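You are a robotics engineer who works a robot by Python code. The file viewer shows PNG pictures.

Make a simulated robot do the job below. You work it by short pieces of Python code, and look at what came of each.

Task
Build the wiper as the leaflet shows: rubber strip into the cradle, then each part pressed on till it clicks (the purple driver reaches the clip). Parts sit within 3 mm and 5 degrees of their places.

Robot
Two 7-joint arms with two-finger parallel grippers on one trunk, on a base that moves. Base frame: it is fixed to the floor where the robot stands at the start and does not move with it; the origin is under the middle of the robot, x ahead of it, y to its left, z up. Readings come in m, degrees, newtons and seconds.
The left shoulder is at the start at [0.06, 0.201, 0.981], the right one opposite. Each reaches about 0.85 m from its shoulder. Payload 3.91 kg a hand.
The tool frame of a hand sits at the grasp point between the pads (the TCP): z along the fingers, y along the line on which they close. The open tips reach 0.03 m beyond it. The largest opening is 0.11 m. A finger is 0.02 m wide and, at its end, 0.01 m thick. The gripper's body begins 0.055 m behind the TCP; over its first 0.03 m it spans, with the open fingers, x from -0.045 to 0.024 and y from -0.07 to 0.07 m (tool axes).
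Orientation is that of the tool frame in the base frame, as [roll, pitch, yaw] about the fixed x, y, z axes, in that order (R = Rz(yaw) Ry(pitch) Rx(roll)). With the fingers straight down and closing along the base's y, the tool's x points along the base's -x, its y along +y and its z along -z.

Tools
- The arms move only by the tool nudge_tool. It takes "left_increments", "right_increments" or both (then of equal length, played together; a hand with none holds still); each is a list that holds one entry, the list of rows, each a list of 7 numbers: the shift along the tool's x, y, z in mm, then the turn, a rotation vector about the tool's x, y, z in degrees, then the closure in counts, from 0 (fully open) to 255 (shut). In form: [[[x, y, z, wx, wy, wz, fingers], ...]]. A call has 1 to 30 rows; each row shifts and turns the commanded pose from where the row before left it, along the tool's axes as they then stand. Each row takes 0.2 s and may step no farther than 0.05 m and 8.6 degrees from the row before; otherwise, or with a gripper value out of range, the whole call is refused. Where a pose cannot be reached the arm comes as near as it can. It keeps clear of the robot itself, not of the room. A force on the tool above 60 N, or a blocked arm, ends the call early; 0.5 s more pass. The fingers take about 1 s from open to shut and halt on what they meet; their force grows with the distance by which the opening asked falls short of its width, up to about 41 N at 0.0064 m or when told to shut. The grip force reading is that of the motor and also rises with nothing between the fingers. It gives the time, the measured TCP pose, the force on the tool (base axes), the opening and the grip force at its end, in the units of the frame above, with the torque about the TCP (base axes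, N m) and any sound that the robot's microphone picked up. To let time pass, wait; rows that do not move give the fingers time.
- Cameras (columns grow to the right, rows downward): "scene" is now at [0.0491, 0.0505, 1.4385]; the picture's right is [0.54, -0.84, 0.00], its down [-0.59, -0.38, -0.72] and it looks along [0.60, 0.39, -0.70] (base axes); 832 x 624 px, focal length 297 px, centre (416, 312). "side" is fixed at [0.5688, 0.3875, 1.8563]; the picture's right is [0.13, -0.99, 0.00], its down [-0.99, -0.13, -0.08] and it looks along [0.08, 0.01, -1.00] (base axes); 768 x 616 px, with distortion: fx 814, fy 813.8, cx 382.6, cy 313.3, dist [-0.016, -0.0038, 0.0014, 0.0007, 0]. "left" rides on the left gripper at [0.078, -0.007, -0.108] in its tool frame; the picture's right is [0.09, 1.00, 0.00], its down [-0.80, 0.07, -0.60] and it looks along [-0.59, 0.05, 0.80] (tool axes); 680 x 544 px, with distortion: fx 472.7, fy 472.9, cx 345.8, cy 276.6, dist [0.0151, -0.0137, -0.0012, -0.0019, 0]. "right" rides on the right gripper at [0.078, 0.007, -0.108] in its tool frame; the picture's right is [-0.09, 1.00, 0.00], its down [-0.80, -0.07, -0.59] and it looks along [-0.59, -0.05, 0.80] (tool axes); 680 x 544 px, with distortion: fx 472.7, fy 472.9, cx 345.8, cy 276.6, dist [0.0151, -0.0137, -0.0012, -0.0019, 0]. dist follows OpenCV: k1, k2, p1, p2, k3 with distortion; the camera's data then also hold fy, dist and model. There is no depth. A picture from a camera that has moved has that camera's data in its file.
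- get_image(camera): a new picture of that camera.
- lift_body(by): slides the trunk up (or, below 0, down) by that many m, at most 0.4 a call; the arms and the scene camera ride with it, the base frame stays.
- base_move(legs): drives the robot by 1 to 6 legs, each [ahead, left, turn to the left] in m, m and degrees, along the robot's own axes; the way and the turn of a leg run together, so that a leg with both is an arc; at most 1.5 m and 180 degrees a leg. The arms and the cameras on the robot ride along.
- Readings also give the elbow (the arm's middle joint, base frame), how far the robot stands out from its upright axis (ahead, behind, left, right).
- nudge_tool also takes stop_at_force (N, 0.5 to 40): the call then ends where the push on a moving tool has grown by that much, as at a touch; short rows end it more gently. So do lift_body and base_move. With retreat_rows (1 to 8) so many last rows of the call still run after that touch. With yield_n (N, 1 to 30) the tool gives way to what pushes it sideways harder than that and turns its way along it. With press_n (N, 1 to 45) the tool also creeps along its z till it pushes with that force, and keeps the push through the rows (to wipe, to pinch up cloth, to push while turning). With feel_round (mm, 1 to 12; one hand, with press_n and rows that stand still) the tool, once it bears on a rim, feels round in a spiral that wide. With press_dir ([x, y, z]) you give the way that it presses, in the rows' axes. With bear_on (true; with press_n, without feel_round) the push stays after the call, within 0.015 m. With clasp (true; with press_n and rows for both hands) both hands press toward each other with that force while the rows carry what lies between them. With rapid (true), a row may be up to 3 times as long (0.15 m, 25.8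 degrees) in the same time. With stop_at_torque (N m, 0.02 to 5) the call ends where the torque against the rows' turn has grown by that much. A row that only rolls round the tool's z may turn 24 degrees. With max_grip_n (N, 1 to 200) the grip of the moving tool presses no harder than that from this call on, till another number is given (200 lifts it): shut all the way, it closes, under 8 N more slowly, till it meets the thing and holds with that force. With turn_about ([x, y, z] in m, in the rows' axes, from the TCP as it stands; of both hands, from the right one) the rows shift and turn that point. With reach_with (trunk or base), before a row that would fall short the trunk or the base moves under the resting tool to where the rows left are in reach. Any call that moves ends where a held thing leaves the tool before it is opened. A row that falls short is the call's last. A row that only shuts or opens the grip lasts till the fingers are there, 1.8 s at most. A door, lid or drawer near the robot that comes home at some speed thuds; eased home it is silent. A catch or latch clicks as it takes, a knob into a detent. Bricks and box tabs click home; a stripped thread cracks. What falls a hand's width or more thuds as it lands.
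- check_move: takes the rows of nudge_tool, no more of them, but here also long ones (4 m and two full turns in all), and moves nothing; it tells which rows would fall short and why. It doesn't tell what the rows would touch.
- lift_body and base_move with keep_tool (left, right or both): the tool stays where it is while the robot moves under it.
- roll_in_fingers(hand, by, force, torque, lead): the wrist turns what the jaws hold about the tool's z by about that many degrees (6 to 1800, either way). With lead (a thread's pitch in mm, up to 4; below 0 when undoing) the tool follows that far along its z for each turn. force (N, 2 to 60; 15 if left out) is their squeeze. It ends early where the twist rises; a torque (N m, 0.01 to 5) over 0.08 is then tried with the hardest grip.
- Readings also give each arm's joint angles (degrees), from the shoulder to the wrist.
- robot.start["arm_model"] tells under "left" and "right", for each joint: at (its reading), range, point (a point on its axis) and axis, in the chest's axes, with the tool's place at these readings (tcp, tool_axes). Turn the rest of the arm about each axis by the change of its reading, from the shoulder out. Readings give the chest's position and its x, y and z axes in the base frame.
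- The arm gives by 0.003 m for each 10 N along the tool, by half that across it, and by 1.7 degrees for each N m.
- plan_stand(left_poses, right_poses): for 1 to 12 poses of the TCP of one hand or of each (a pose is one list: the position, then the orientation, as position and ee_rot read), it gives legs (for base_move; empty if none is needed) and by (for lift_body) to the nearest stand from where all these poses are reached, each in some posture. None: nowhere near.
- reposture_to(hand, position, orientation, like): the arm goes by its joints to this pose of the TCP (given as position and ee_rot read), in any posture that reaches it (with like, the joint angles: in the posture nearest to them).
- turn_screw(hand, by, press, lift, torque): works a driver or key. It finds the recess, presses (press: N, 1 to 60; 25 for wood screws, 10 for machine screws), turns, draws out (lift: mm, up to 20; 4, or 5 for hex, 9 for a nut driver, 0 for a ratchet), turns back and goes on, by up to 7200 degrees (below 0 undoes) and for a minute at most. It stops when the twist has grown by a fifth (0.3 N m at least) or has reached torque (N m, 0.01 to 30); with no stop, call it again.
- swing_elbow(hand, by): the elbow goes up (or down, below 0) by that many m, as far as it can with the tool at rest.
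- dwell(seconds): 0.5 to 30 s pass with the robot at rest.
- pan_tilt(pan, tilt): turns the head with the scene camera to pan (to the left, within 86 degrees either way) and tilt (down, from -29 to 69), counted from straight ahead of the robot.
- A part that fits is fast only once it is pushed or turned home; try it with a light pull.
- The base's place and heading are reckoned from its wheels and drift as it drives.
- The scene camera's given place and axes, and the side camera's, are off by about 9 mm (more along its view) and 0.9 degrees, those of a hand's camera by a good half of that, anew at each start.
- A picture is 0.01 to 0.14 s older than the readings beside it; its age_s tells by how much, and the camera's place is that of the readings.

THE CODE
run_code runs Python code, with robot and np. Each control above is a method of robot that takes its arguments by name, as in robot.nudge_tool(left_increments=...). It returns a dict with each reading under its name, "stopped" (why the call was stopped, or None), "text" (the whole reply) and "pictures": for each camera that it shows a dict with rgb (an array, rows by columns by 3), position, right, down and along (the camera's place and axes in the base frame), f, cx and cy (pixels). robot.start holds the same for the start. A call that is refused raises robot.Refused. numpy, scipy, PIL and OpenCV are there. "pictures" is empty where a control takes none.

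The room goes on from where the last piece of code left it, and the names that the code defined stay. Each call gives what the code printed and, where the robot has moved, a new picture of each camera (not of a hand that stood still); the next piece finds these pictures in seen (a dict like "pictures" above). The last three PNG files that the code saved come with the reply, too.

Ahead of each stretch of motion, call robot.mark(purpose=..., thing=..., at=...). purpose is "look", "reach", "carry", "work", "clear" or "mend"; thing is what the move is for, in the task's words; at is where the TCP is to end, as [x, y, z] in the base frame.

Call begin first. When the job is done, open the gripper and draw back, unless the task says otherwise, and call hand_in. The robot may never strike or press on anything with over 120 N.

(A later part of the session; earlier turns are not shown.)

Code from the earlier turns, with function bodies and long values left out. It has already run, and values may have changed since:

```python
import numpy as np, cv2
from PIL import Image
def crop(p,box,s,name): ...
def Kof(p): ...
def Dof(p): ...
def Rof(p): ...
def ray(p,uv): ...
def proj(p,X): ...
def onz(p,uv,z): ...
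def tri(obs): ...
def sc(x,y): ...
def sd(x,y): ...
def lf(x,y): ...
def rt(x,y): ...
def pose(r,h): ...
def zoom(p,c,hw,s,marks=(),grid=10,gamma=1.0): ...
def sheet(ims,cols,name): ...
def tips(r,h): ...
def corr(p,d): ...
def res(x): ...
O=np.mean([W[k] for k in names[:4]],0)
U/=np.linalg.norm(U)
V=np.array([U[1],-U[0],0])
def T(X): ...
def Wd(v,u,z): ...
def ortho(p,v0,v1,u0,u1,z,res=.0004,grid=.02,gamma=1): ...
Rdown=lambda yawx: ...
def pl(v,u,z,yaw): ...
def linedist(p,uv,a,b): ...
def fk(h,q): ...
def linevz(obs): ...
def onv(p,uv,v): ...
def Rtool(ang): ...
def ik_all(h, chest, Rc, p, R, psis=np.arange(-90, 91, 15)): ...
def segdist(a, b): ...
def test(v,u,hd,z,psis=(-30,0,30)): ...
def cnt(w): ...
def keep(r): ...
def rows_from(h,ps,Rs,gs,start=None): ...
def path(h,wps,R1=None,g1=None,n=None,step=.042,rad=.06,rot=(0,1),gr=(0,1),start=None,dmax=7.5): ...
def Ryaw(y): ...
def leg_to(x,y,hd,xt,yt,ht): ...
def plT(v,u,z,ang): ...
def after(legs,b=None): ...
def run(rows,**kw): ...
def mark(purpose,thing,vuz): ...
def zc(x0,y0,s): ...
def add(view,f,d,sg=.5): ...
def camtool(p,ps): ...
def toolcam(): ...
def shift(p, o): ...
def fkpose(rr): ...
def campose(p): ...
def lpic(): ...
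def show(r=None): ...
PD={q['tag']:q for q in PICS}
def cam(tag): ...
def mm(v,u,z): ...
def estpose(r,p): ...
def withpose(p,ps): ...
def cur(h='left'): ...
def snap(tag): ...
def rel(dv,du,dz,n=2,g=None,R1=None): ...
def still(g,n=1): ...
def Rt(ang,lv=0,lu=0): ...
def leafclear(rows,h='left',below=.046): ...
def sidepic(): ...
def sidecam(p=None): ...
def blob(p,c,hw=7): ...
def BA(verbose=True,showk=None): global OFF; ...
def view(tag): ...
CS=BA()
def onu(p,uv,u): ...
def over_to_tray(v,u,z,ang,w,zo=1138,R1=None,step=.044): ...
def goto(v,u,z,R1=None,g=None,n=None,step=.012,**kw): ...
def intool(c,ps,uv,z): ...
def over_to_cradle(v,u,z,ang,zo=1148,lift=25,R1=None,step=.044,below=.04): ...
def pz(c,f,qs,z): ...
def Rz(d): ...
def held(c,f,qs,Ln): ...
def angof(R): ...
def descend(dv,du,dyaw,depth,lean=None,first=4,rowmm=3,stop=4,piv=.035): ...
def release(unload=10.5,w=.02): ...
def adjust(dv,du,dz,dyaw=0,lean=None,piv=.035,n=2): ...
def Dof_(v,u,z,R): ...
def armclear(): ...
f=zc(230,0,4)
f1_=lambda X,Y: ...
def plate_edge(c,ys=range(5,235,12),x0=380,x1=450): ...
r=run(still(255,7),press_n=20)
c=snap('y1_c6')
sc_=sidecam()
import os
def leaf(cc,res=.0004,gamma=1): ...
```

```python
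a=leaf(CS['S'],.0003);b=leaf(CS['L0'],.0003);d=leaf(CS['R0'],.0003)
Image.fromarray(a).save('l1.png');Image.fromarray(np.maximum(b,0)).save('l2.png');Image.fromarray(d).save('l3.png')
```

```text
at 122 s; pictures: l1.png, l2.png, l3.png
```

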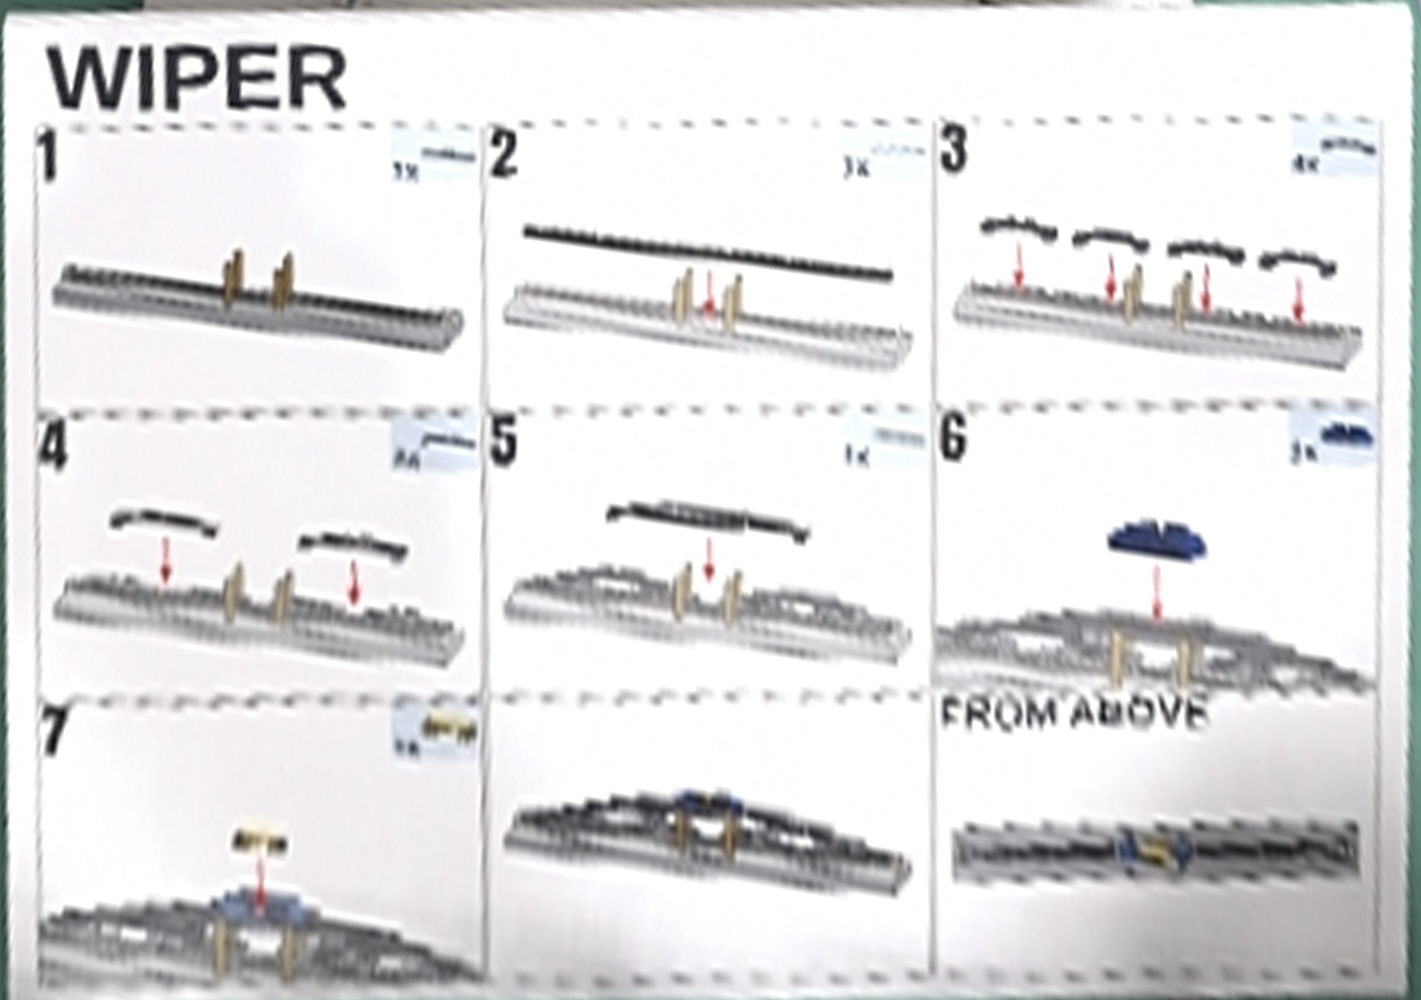

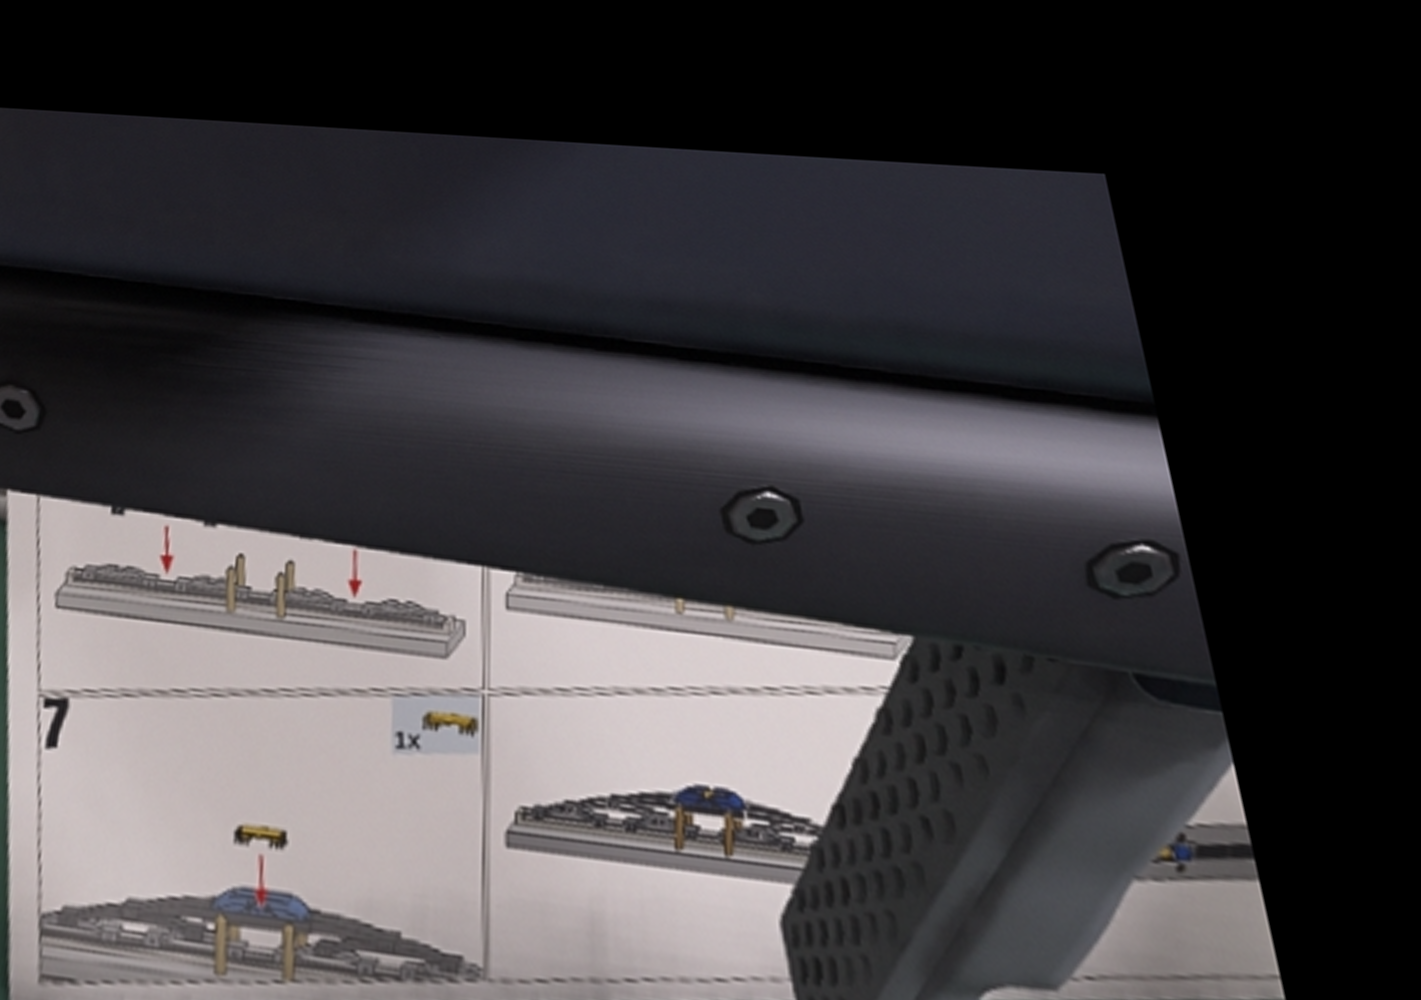

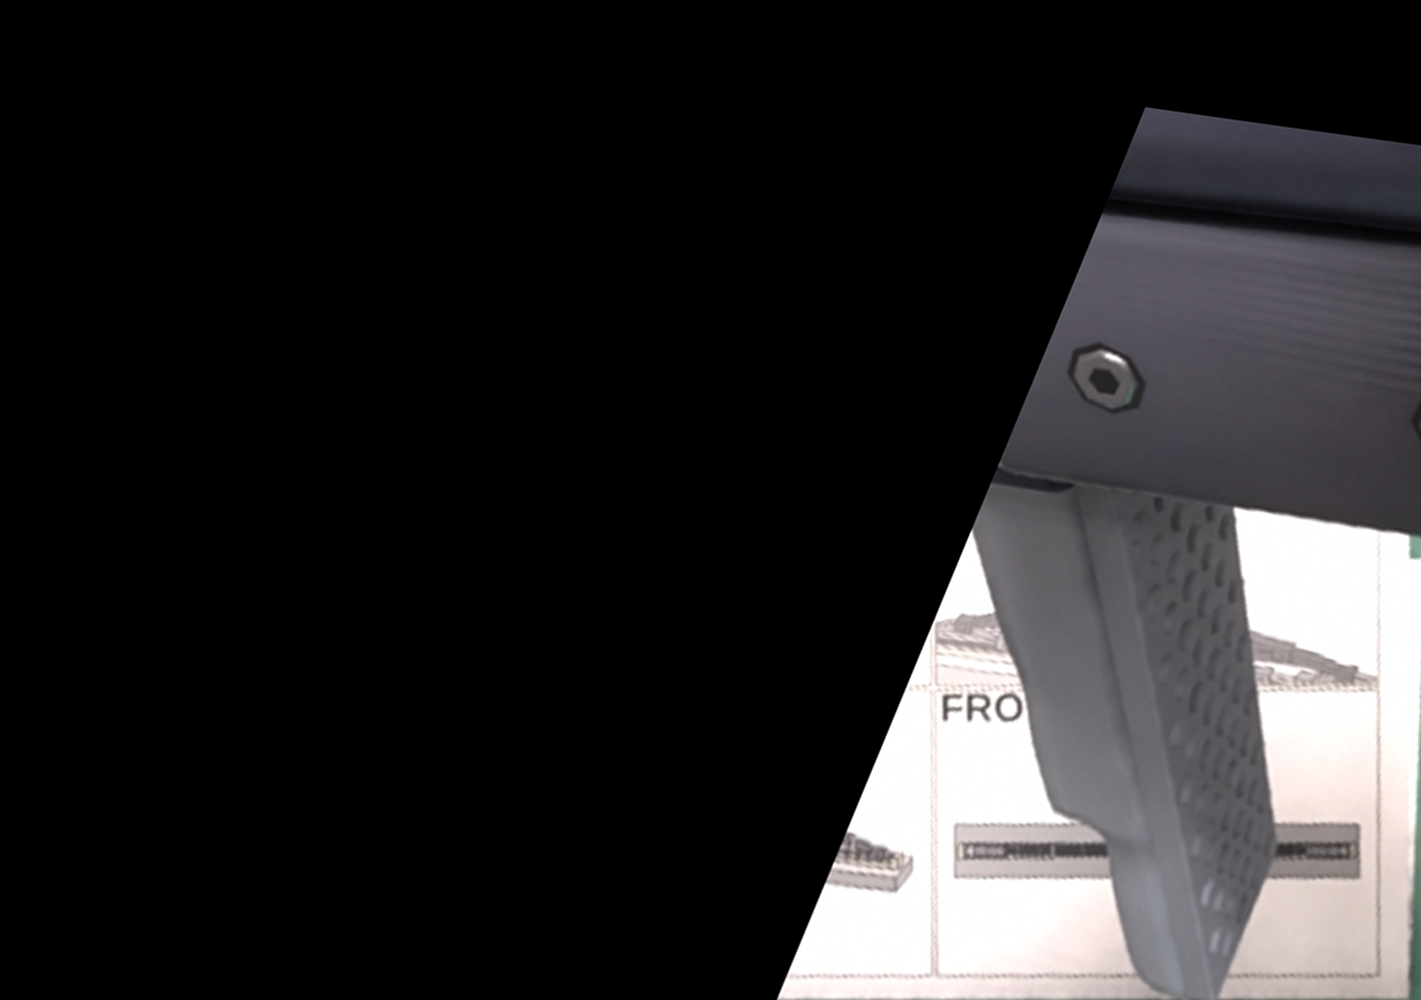

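```python
mark('clear','small yoke',(-.0045,.157,.915))
release(8.5)
rows=over_to_tray(354.5,111.7,873,-126.6,.03)
print(len(rows),leafclear(rows,below=.031));r=robot.check_move(left_increments=[rows]);print(r['text'])
if r['text'].startswith('every') and leafclear(rows,below=.031)>.03:
    mark('reach','secondary yoke',(.3545,.1117,.8425))
    run(rows);armclear()
    c=snap('sA_h')
    Image.fromarray(ortho(c,.30,.41,.05,.175,.816,res=.00012,grid=.01,gamma=.6)).save('a.png')
```

```text
t 123.6 vuz [ -3.45 158.62 865.49] ang -90.00 lean 0.36 0.17 F [ 0.3  0.4 -0.8] M [0.02 0.01 0.  ] w 0.0195 gf 0.2 elb [ 0.125 -0.104  1.176] q [98, 60, -22, 33, 27, 70, -27] cz 1.1191 stopped None
20 0.042
every row is in reach
t 128.7 vuz [353.28 111.51 872.57] ang -126.53 lean -0.23 -0.23 F [-0.6  0.   0.1] M [-0.   -0.01 -0.02] w 0.0296 gf 0.1 elb [ 0.298 -0.141  1.257] q [59, 48, -18, 59, 7, 55, -24] cz 1.1182 stopped None
upper 0.124 fore 0.151 psi -6 D 0.568
at 129 s; pictures: scene, left, side, a.png
```

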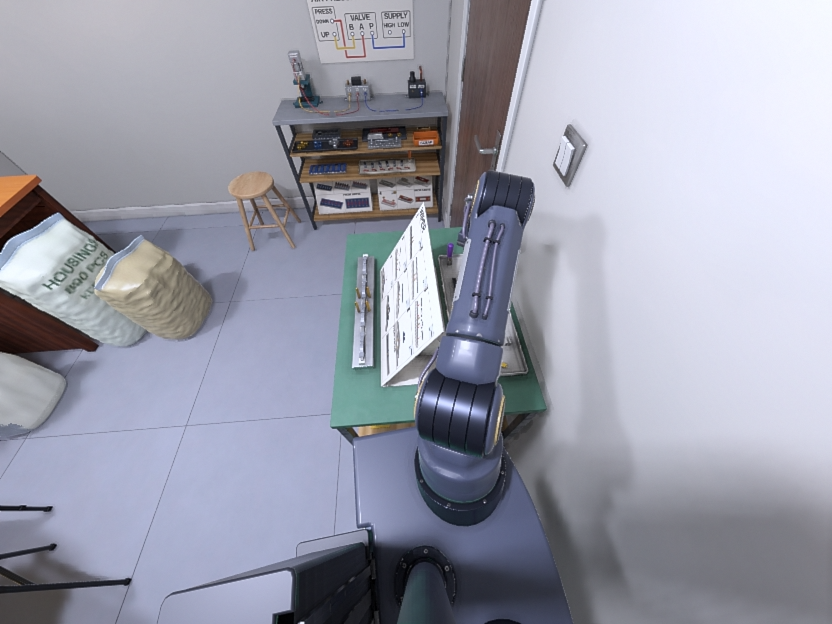

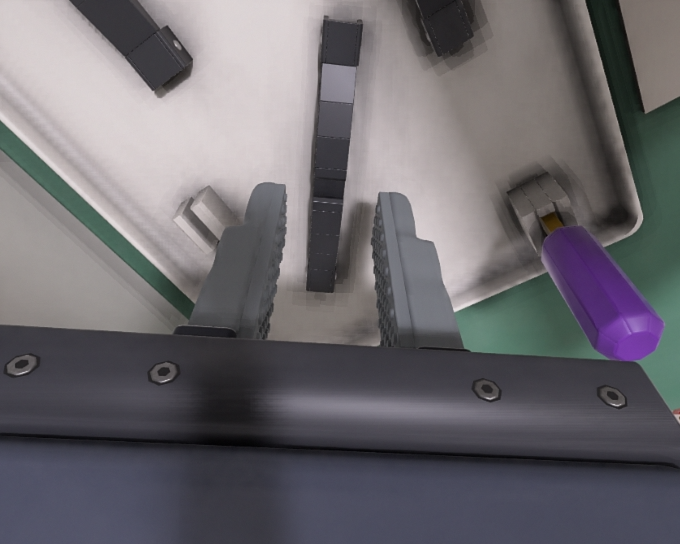

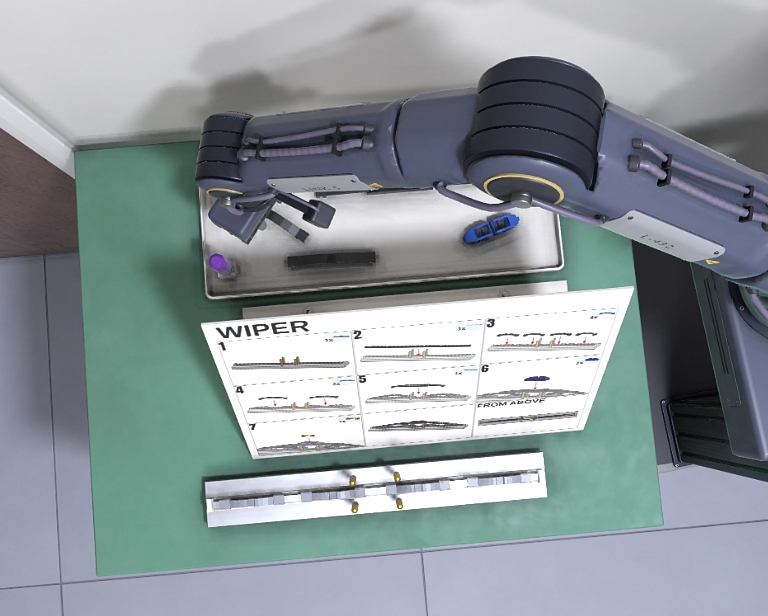

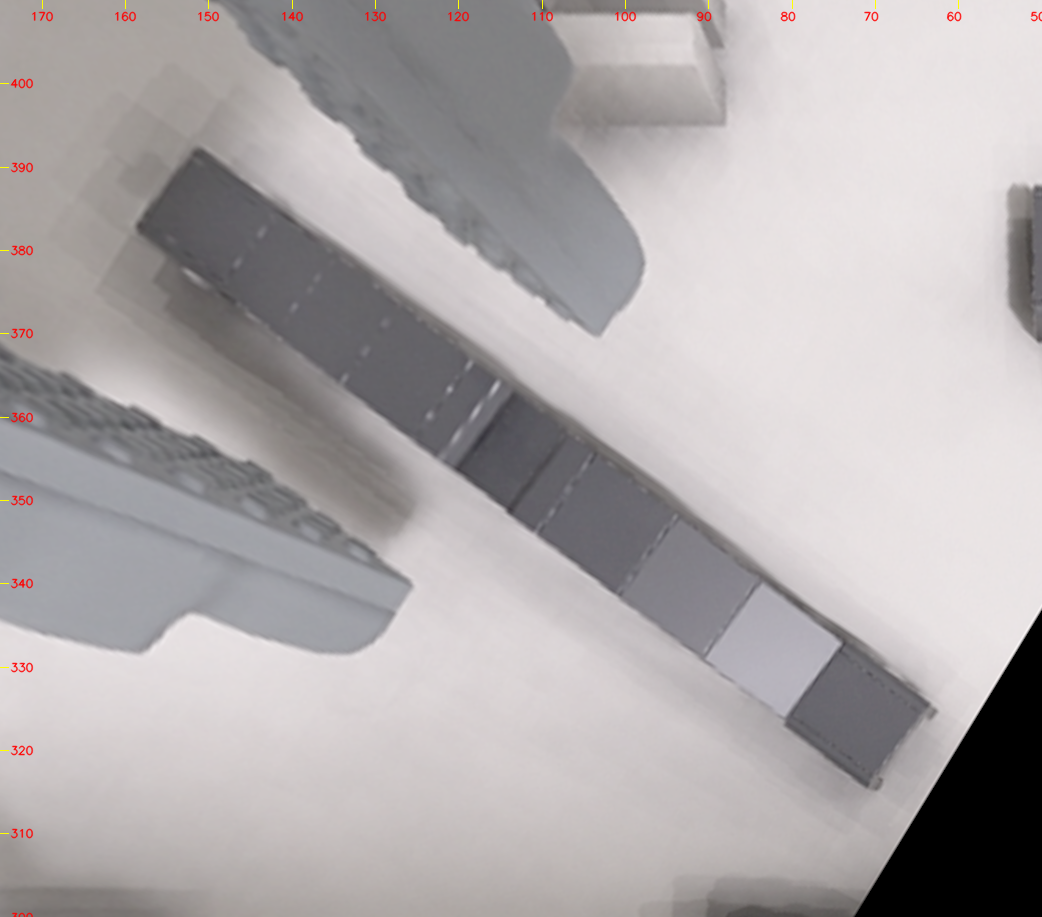

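```python
ims=[]
for t in ['sA_h','y1_h','y1_pre','y1_in']:
    ims.append(ortho(cam(t),.30,.41,.05,.175,.814,res=.00016,grid=.01,gamma=.6))
sheet(ims,2,'a.png')
```

```text
at 129 s; pictures: a.png
```

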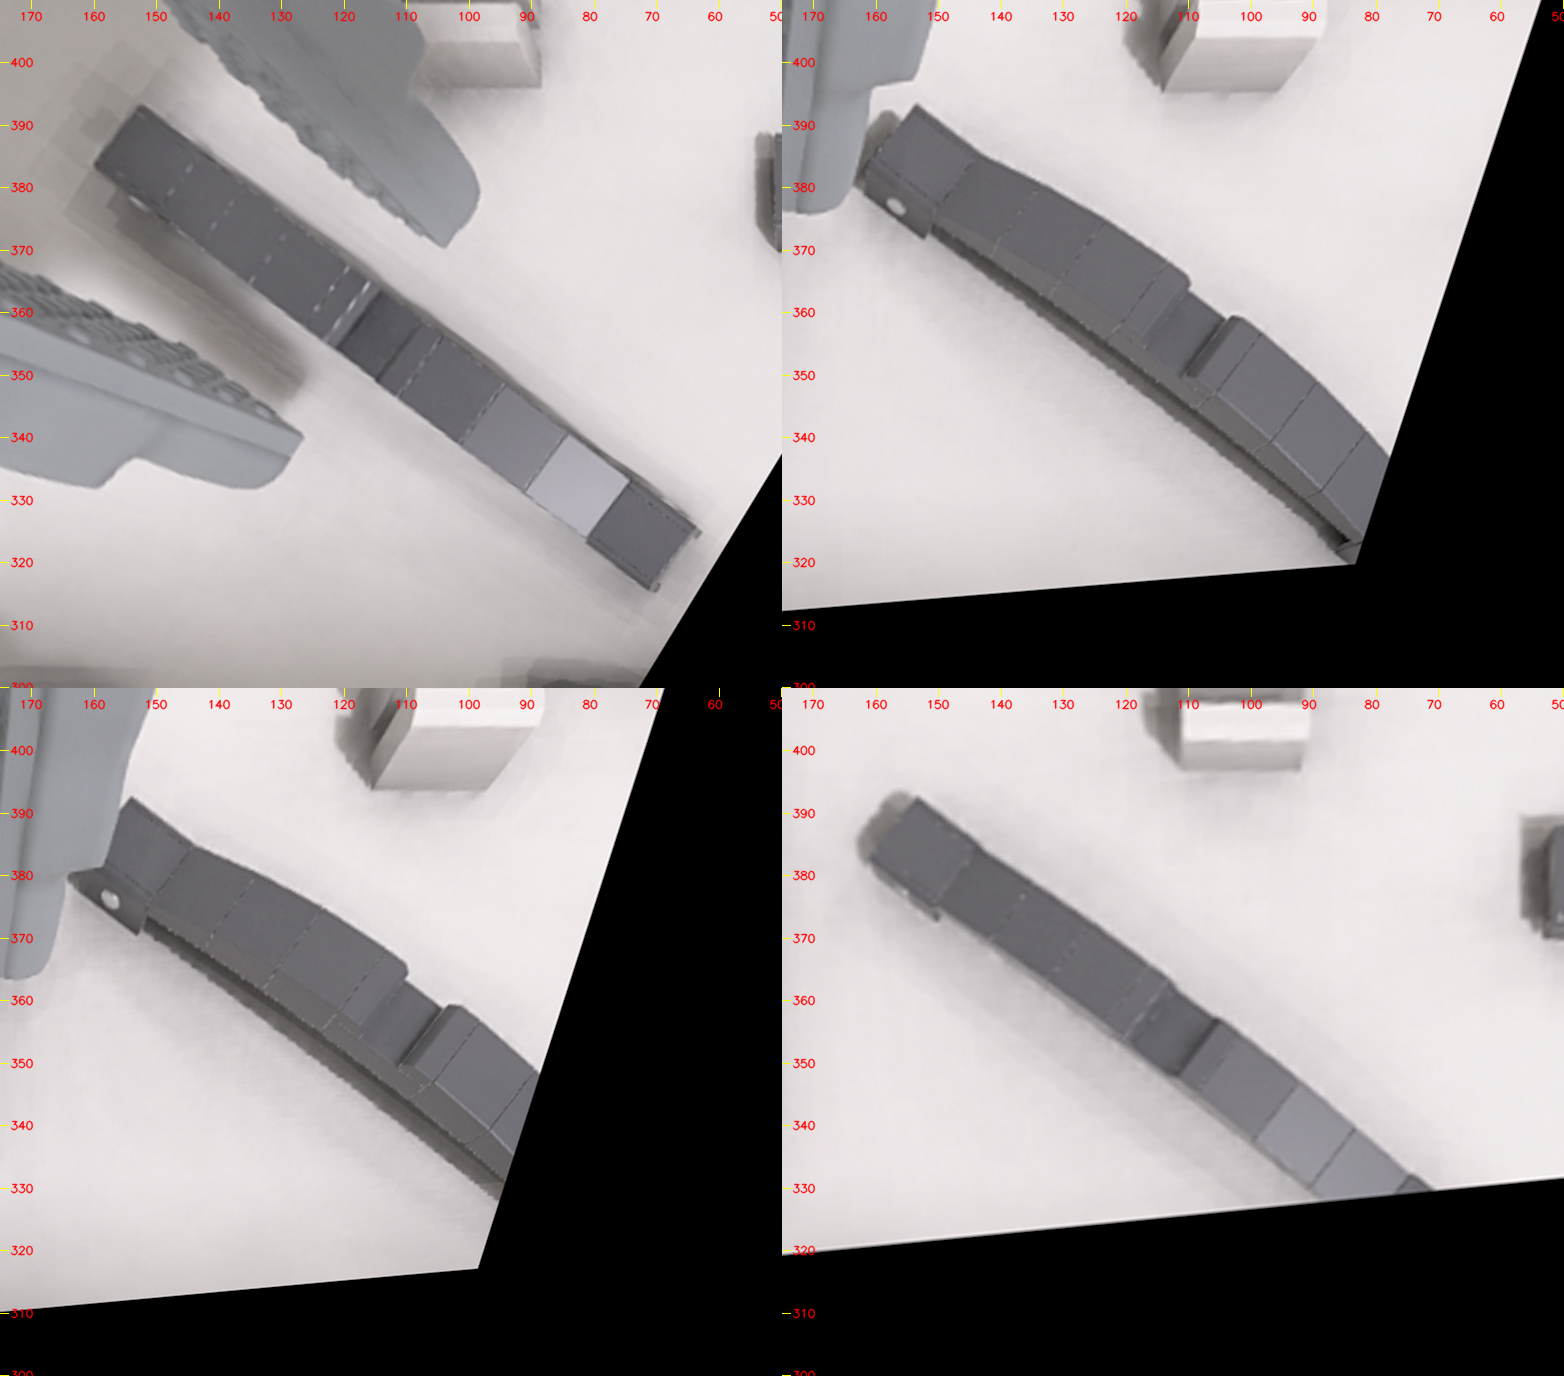

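```python
p,R=cur();q=T(p)*1000
r=descend(354.8-q[0]-.3,111.9-q[1],-127.3-angof(R),q[2]-841,lean=(0,0),first=10,rowmm=5)
c=snap('sA_pre')
Image.fromarray(zoom(c,(340,172),(110,172),4,grid=20,gamma=.6)).save('a.png')
```

```text
t 130.5 vuz [355.57 112.23 841.19] ang -127.06 lean 0.31 0.29 F [ 0.5  0.7 -0.4] M [ 0.02 -0.01 -0.02] w 0.0296 gf 0.0 elb [ 0.304 -0.132  1.236] q [60, 52, -17, 58, 8, 52, -25] cz 1.1182 stopped None
at 131 s; pictures: scene, left, side, a.png
```

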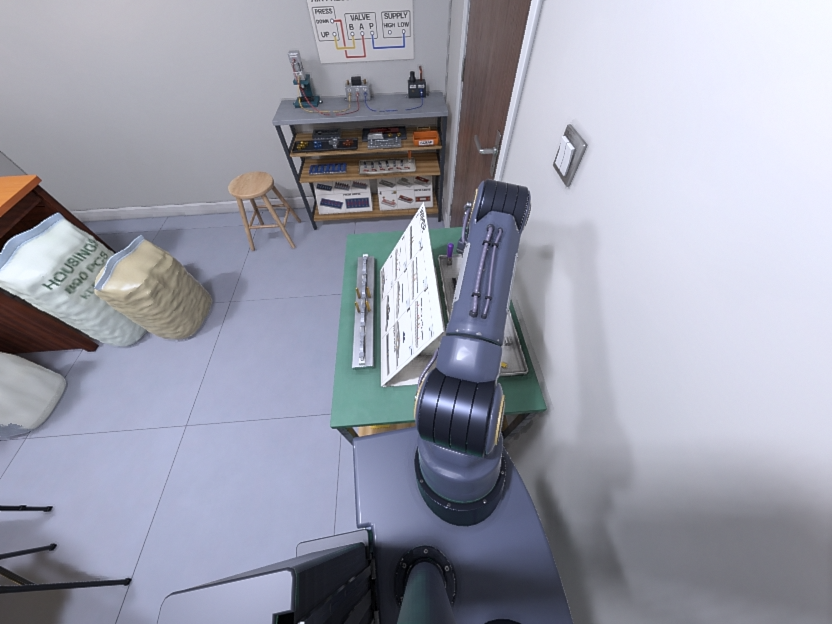

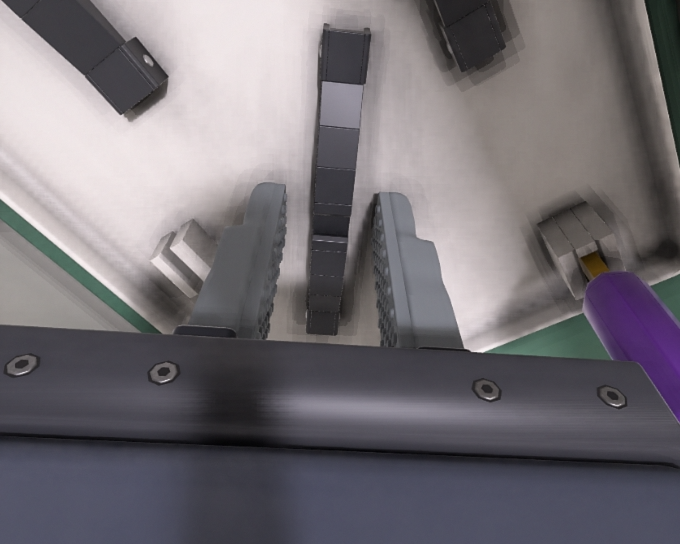

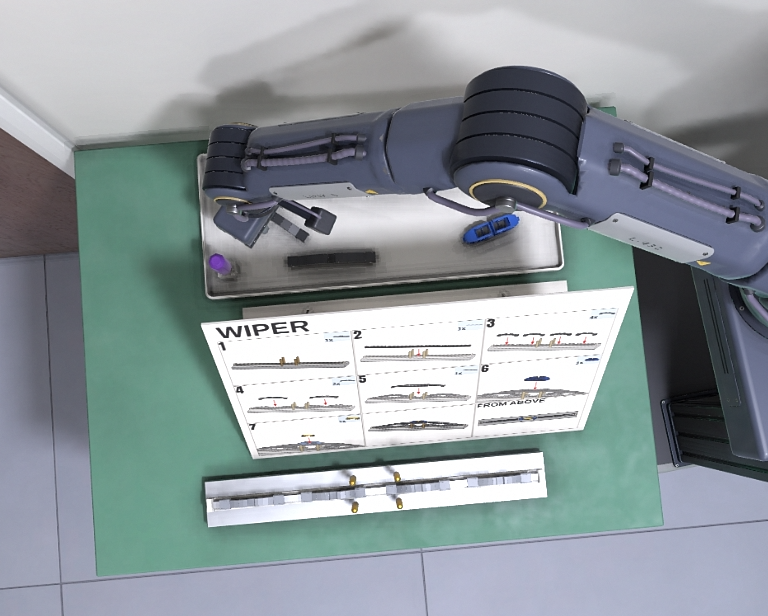

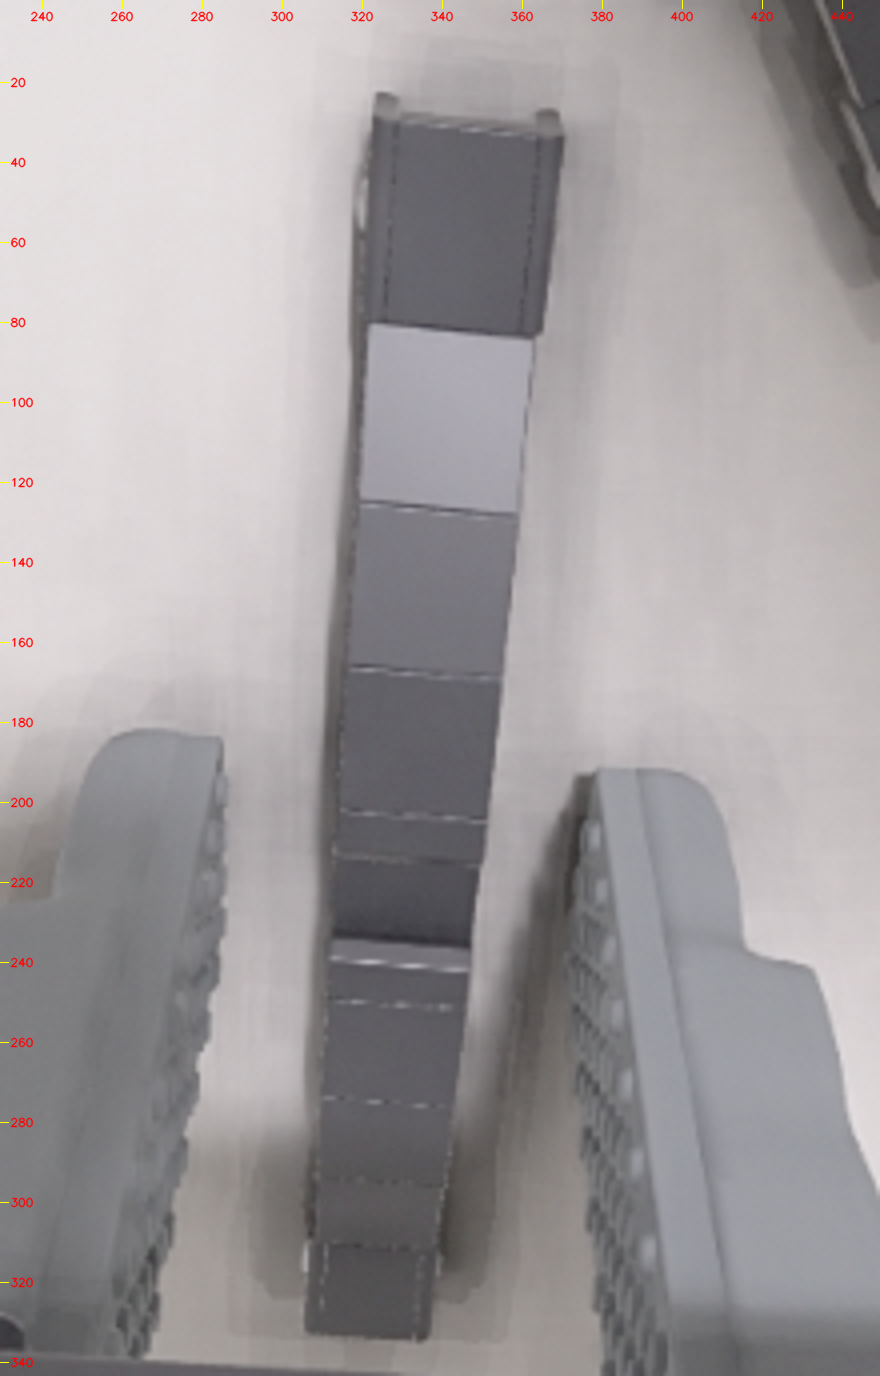

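```python
run(still(255,1))
c=snap('sA_grip')
sc_=sidecam()
Image.fromarray(zoom(c,(340,172),(110,172),4,grid=20,gamma=.6)).save('a.png')
Image.fromarray(ortho(sc_,-.045,.04,-.215,.22,.842,res=.00025,grid=.01)).save('b.png')
```

```text
t 131.3 vuz [355.02 112.   841.2 ] ang -127.06 lean 0.26 0.23 F [-0.4 -0.8  1.1] M [-0.01  0.05  0.02] w 0.0113 gf 40.7 elb [ 0.3   -0.133  1.24 ] q [60, 52, -17, 58, 8, 52, -25] cz 1.1182 stopped None
at 131 s; pictures: scene, left, side, a.png, b.png
```

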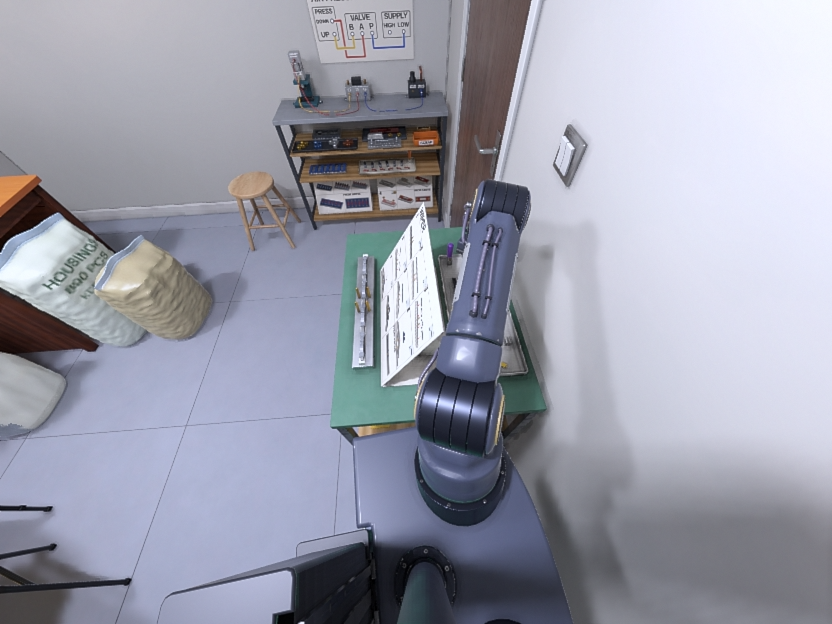

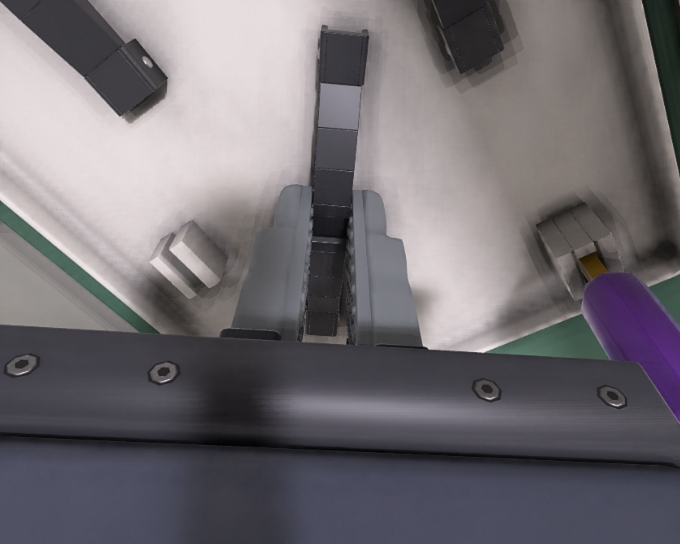

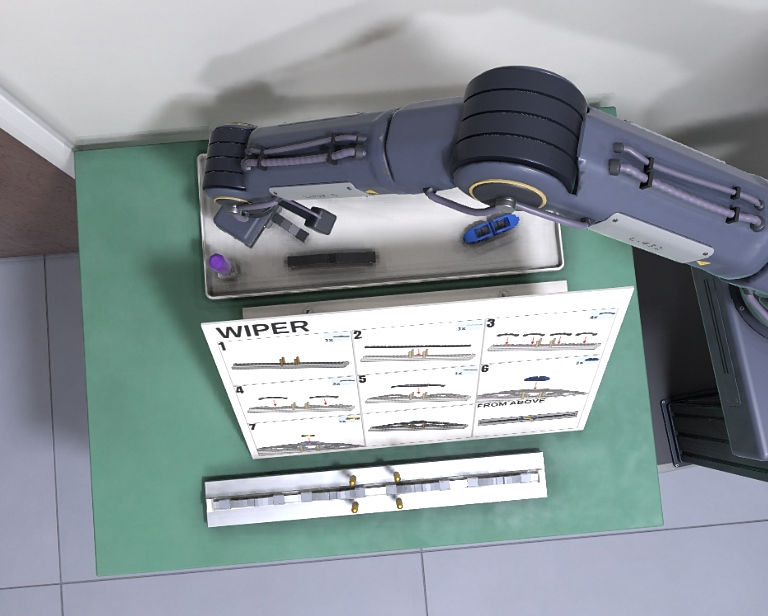

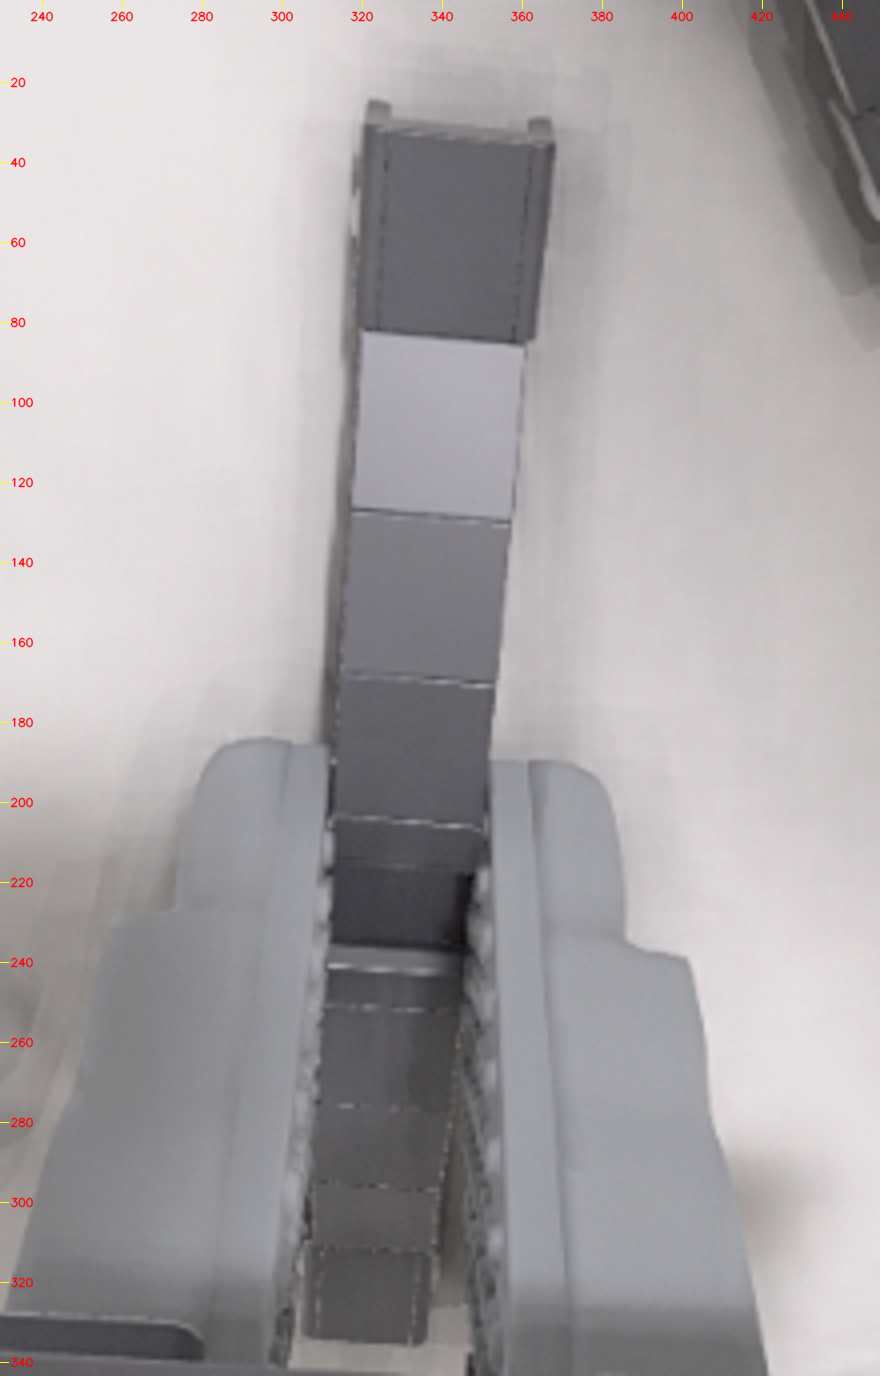

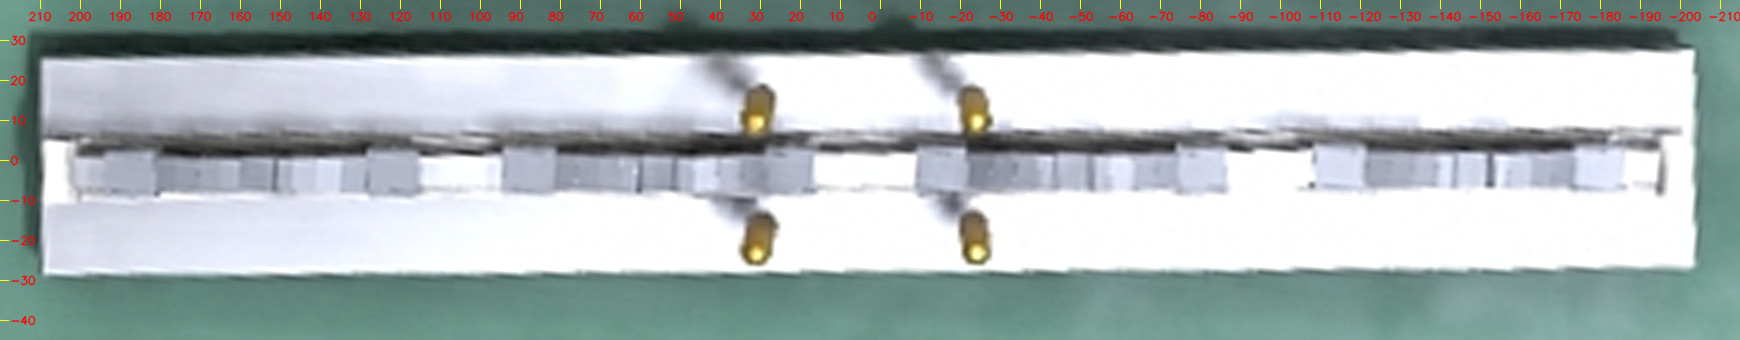

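```python
cen=held(c,f,[(388,134),(532,143),(315,1338),(412,1343)],112)
p,R=cur();zc0=cen[2]
a=pz(c,f,[(388,134),(532,143),(315,1338),(412,1343)],zc0)
It=np.array([R.T@(mm(*x)-p)*1000 for x in a]);print(It.round(2));print('centre in tool',It.mean(0).round(2),'skew deg',np.degrees((It[:2,1].mean()-It[2:,1].mean())/112).round(2))
rows=over_to_cradle(-4.0,106,888,-90.2)
print(len(rows),leafclear(rows,below=.04));r=robot.check_move(left_increments=[rows]);print(r['text'])
```

```text
held z 813.9 (tool 27.3) centre [354.9  111.76 813.86] near [321.03  67.17 813.86] far [388.77 156.36 813.86] widths 9.6 10.0
[[ 56.26  -4.68  27.02]
 [ 56.58   4.96  27.01]
 [-55.63  -5.15  27.69]
 [-55.52   4.83  27.67]]
centre in tool [ 0.42 -0.01 27.35] skew deg 0.15
20 0.047
every row is in reach
at 131 s; pictures: scene, side
```

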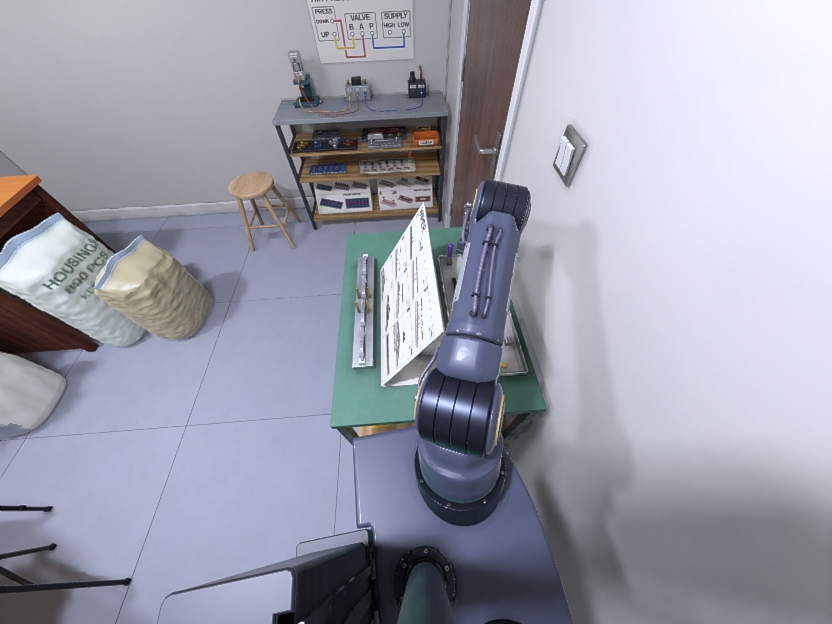

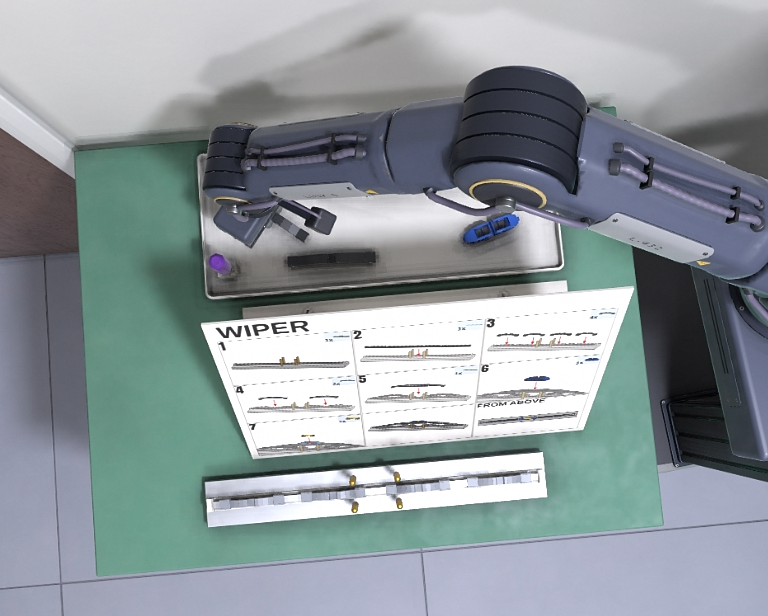

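```python
rows=over_to_cradle(-3.6,105,887,-89.7)
mark('carry','secondary yoke',(-.004,.106,.875))
run(rows)
c=snap('sA_c1')
sheet([zoom(c,(340,50),(45,50),8,grid=10,gamma=.7),zoom(c,(330,295),(45,50),8,grid=10,gamma=.6)],2,'a.png');plate_edge(c,x0=385,ys=range(60,235,12))
```

```text
t 136.3 vuz [ -3.38 106.98 888.38] ang -89.64 lean -0.15 0.10 F [ 0.1  0.3 -0.8] M [-0.02 -0.04  0.02] w 0.0112 gf 40.6 elb [ 0.148 -0.12   1.247] q [94, 48, -25, 56, 28, 61, -34] cz 1.1183 stopped None
edge slope deg -0.26 [-31.97 -32.29] rms 0.04
at 136 s; pictures: scene, left, side, a.png
```

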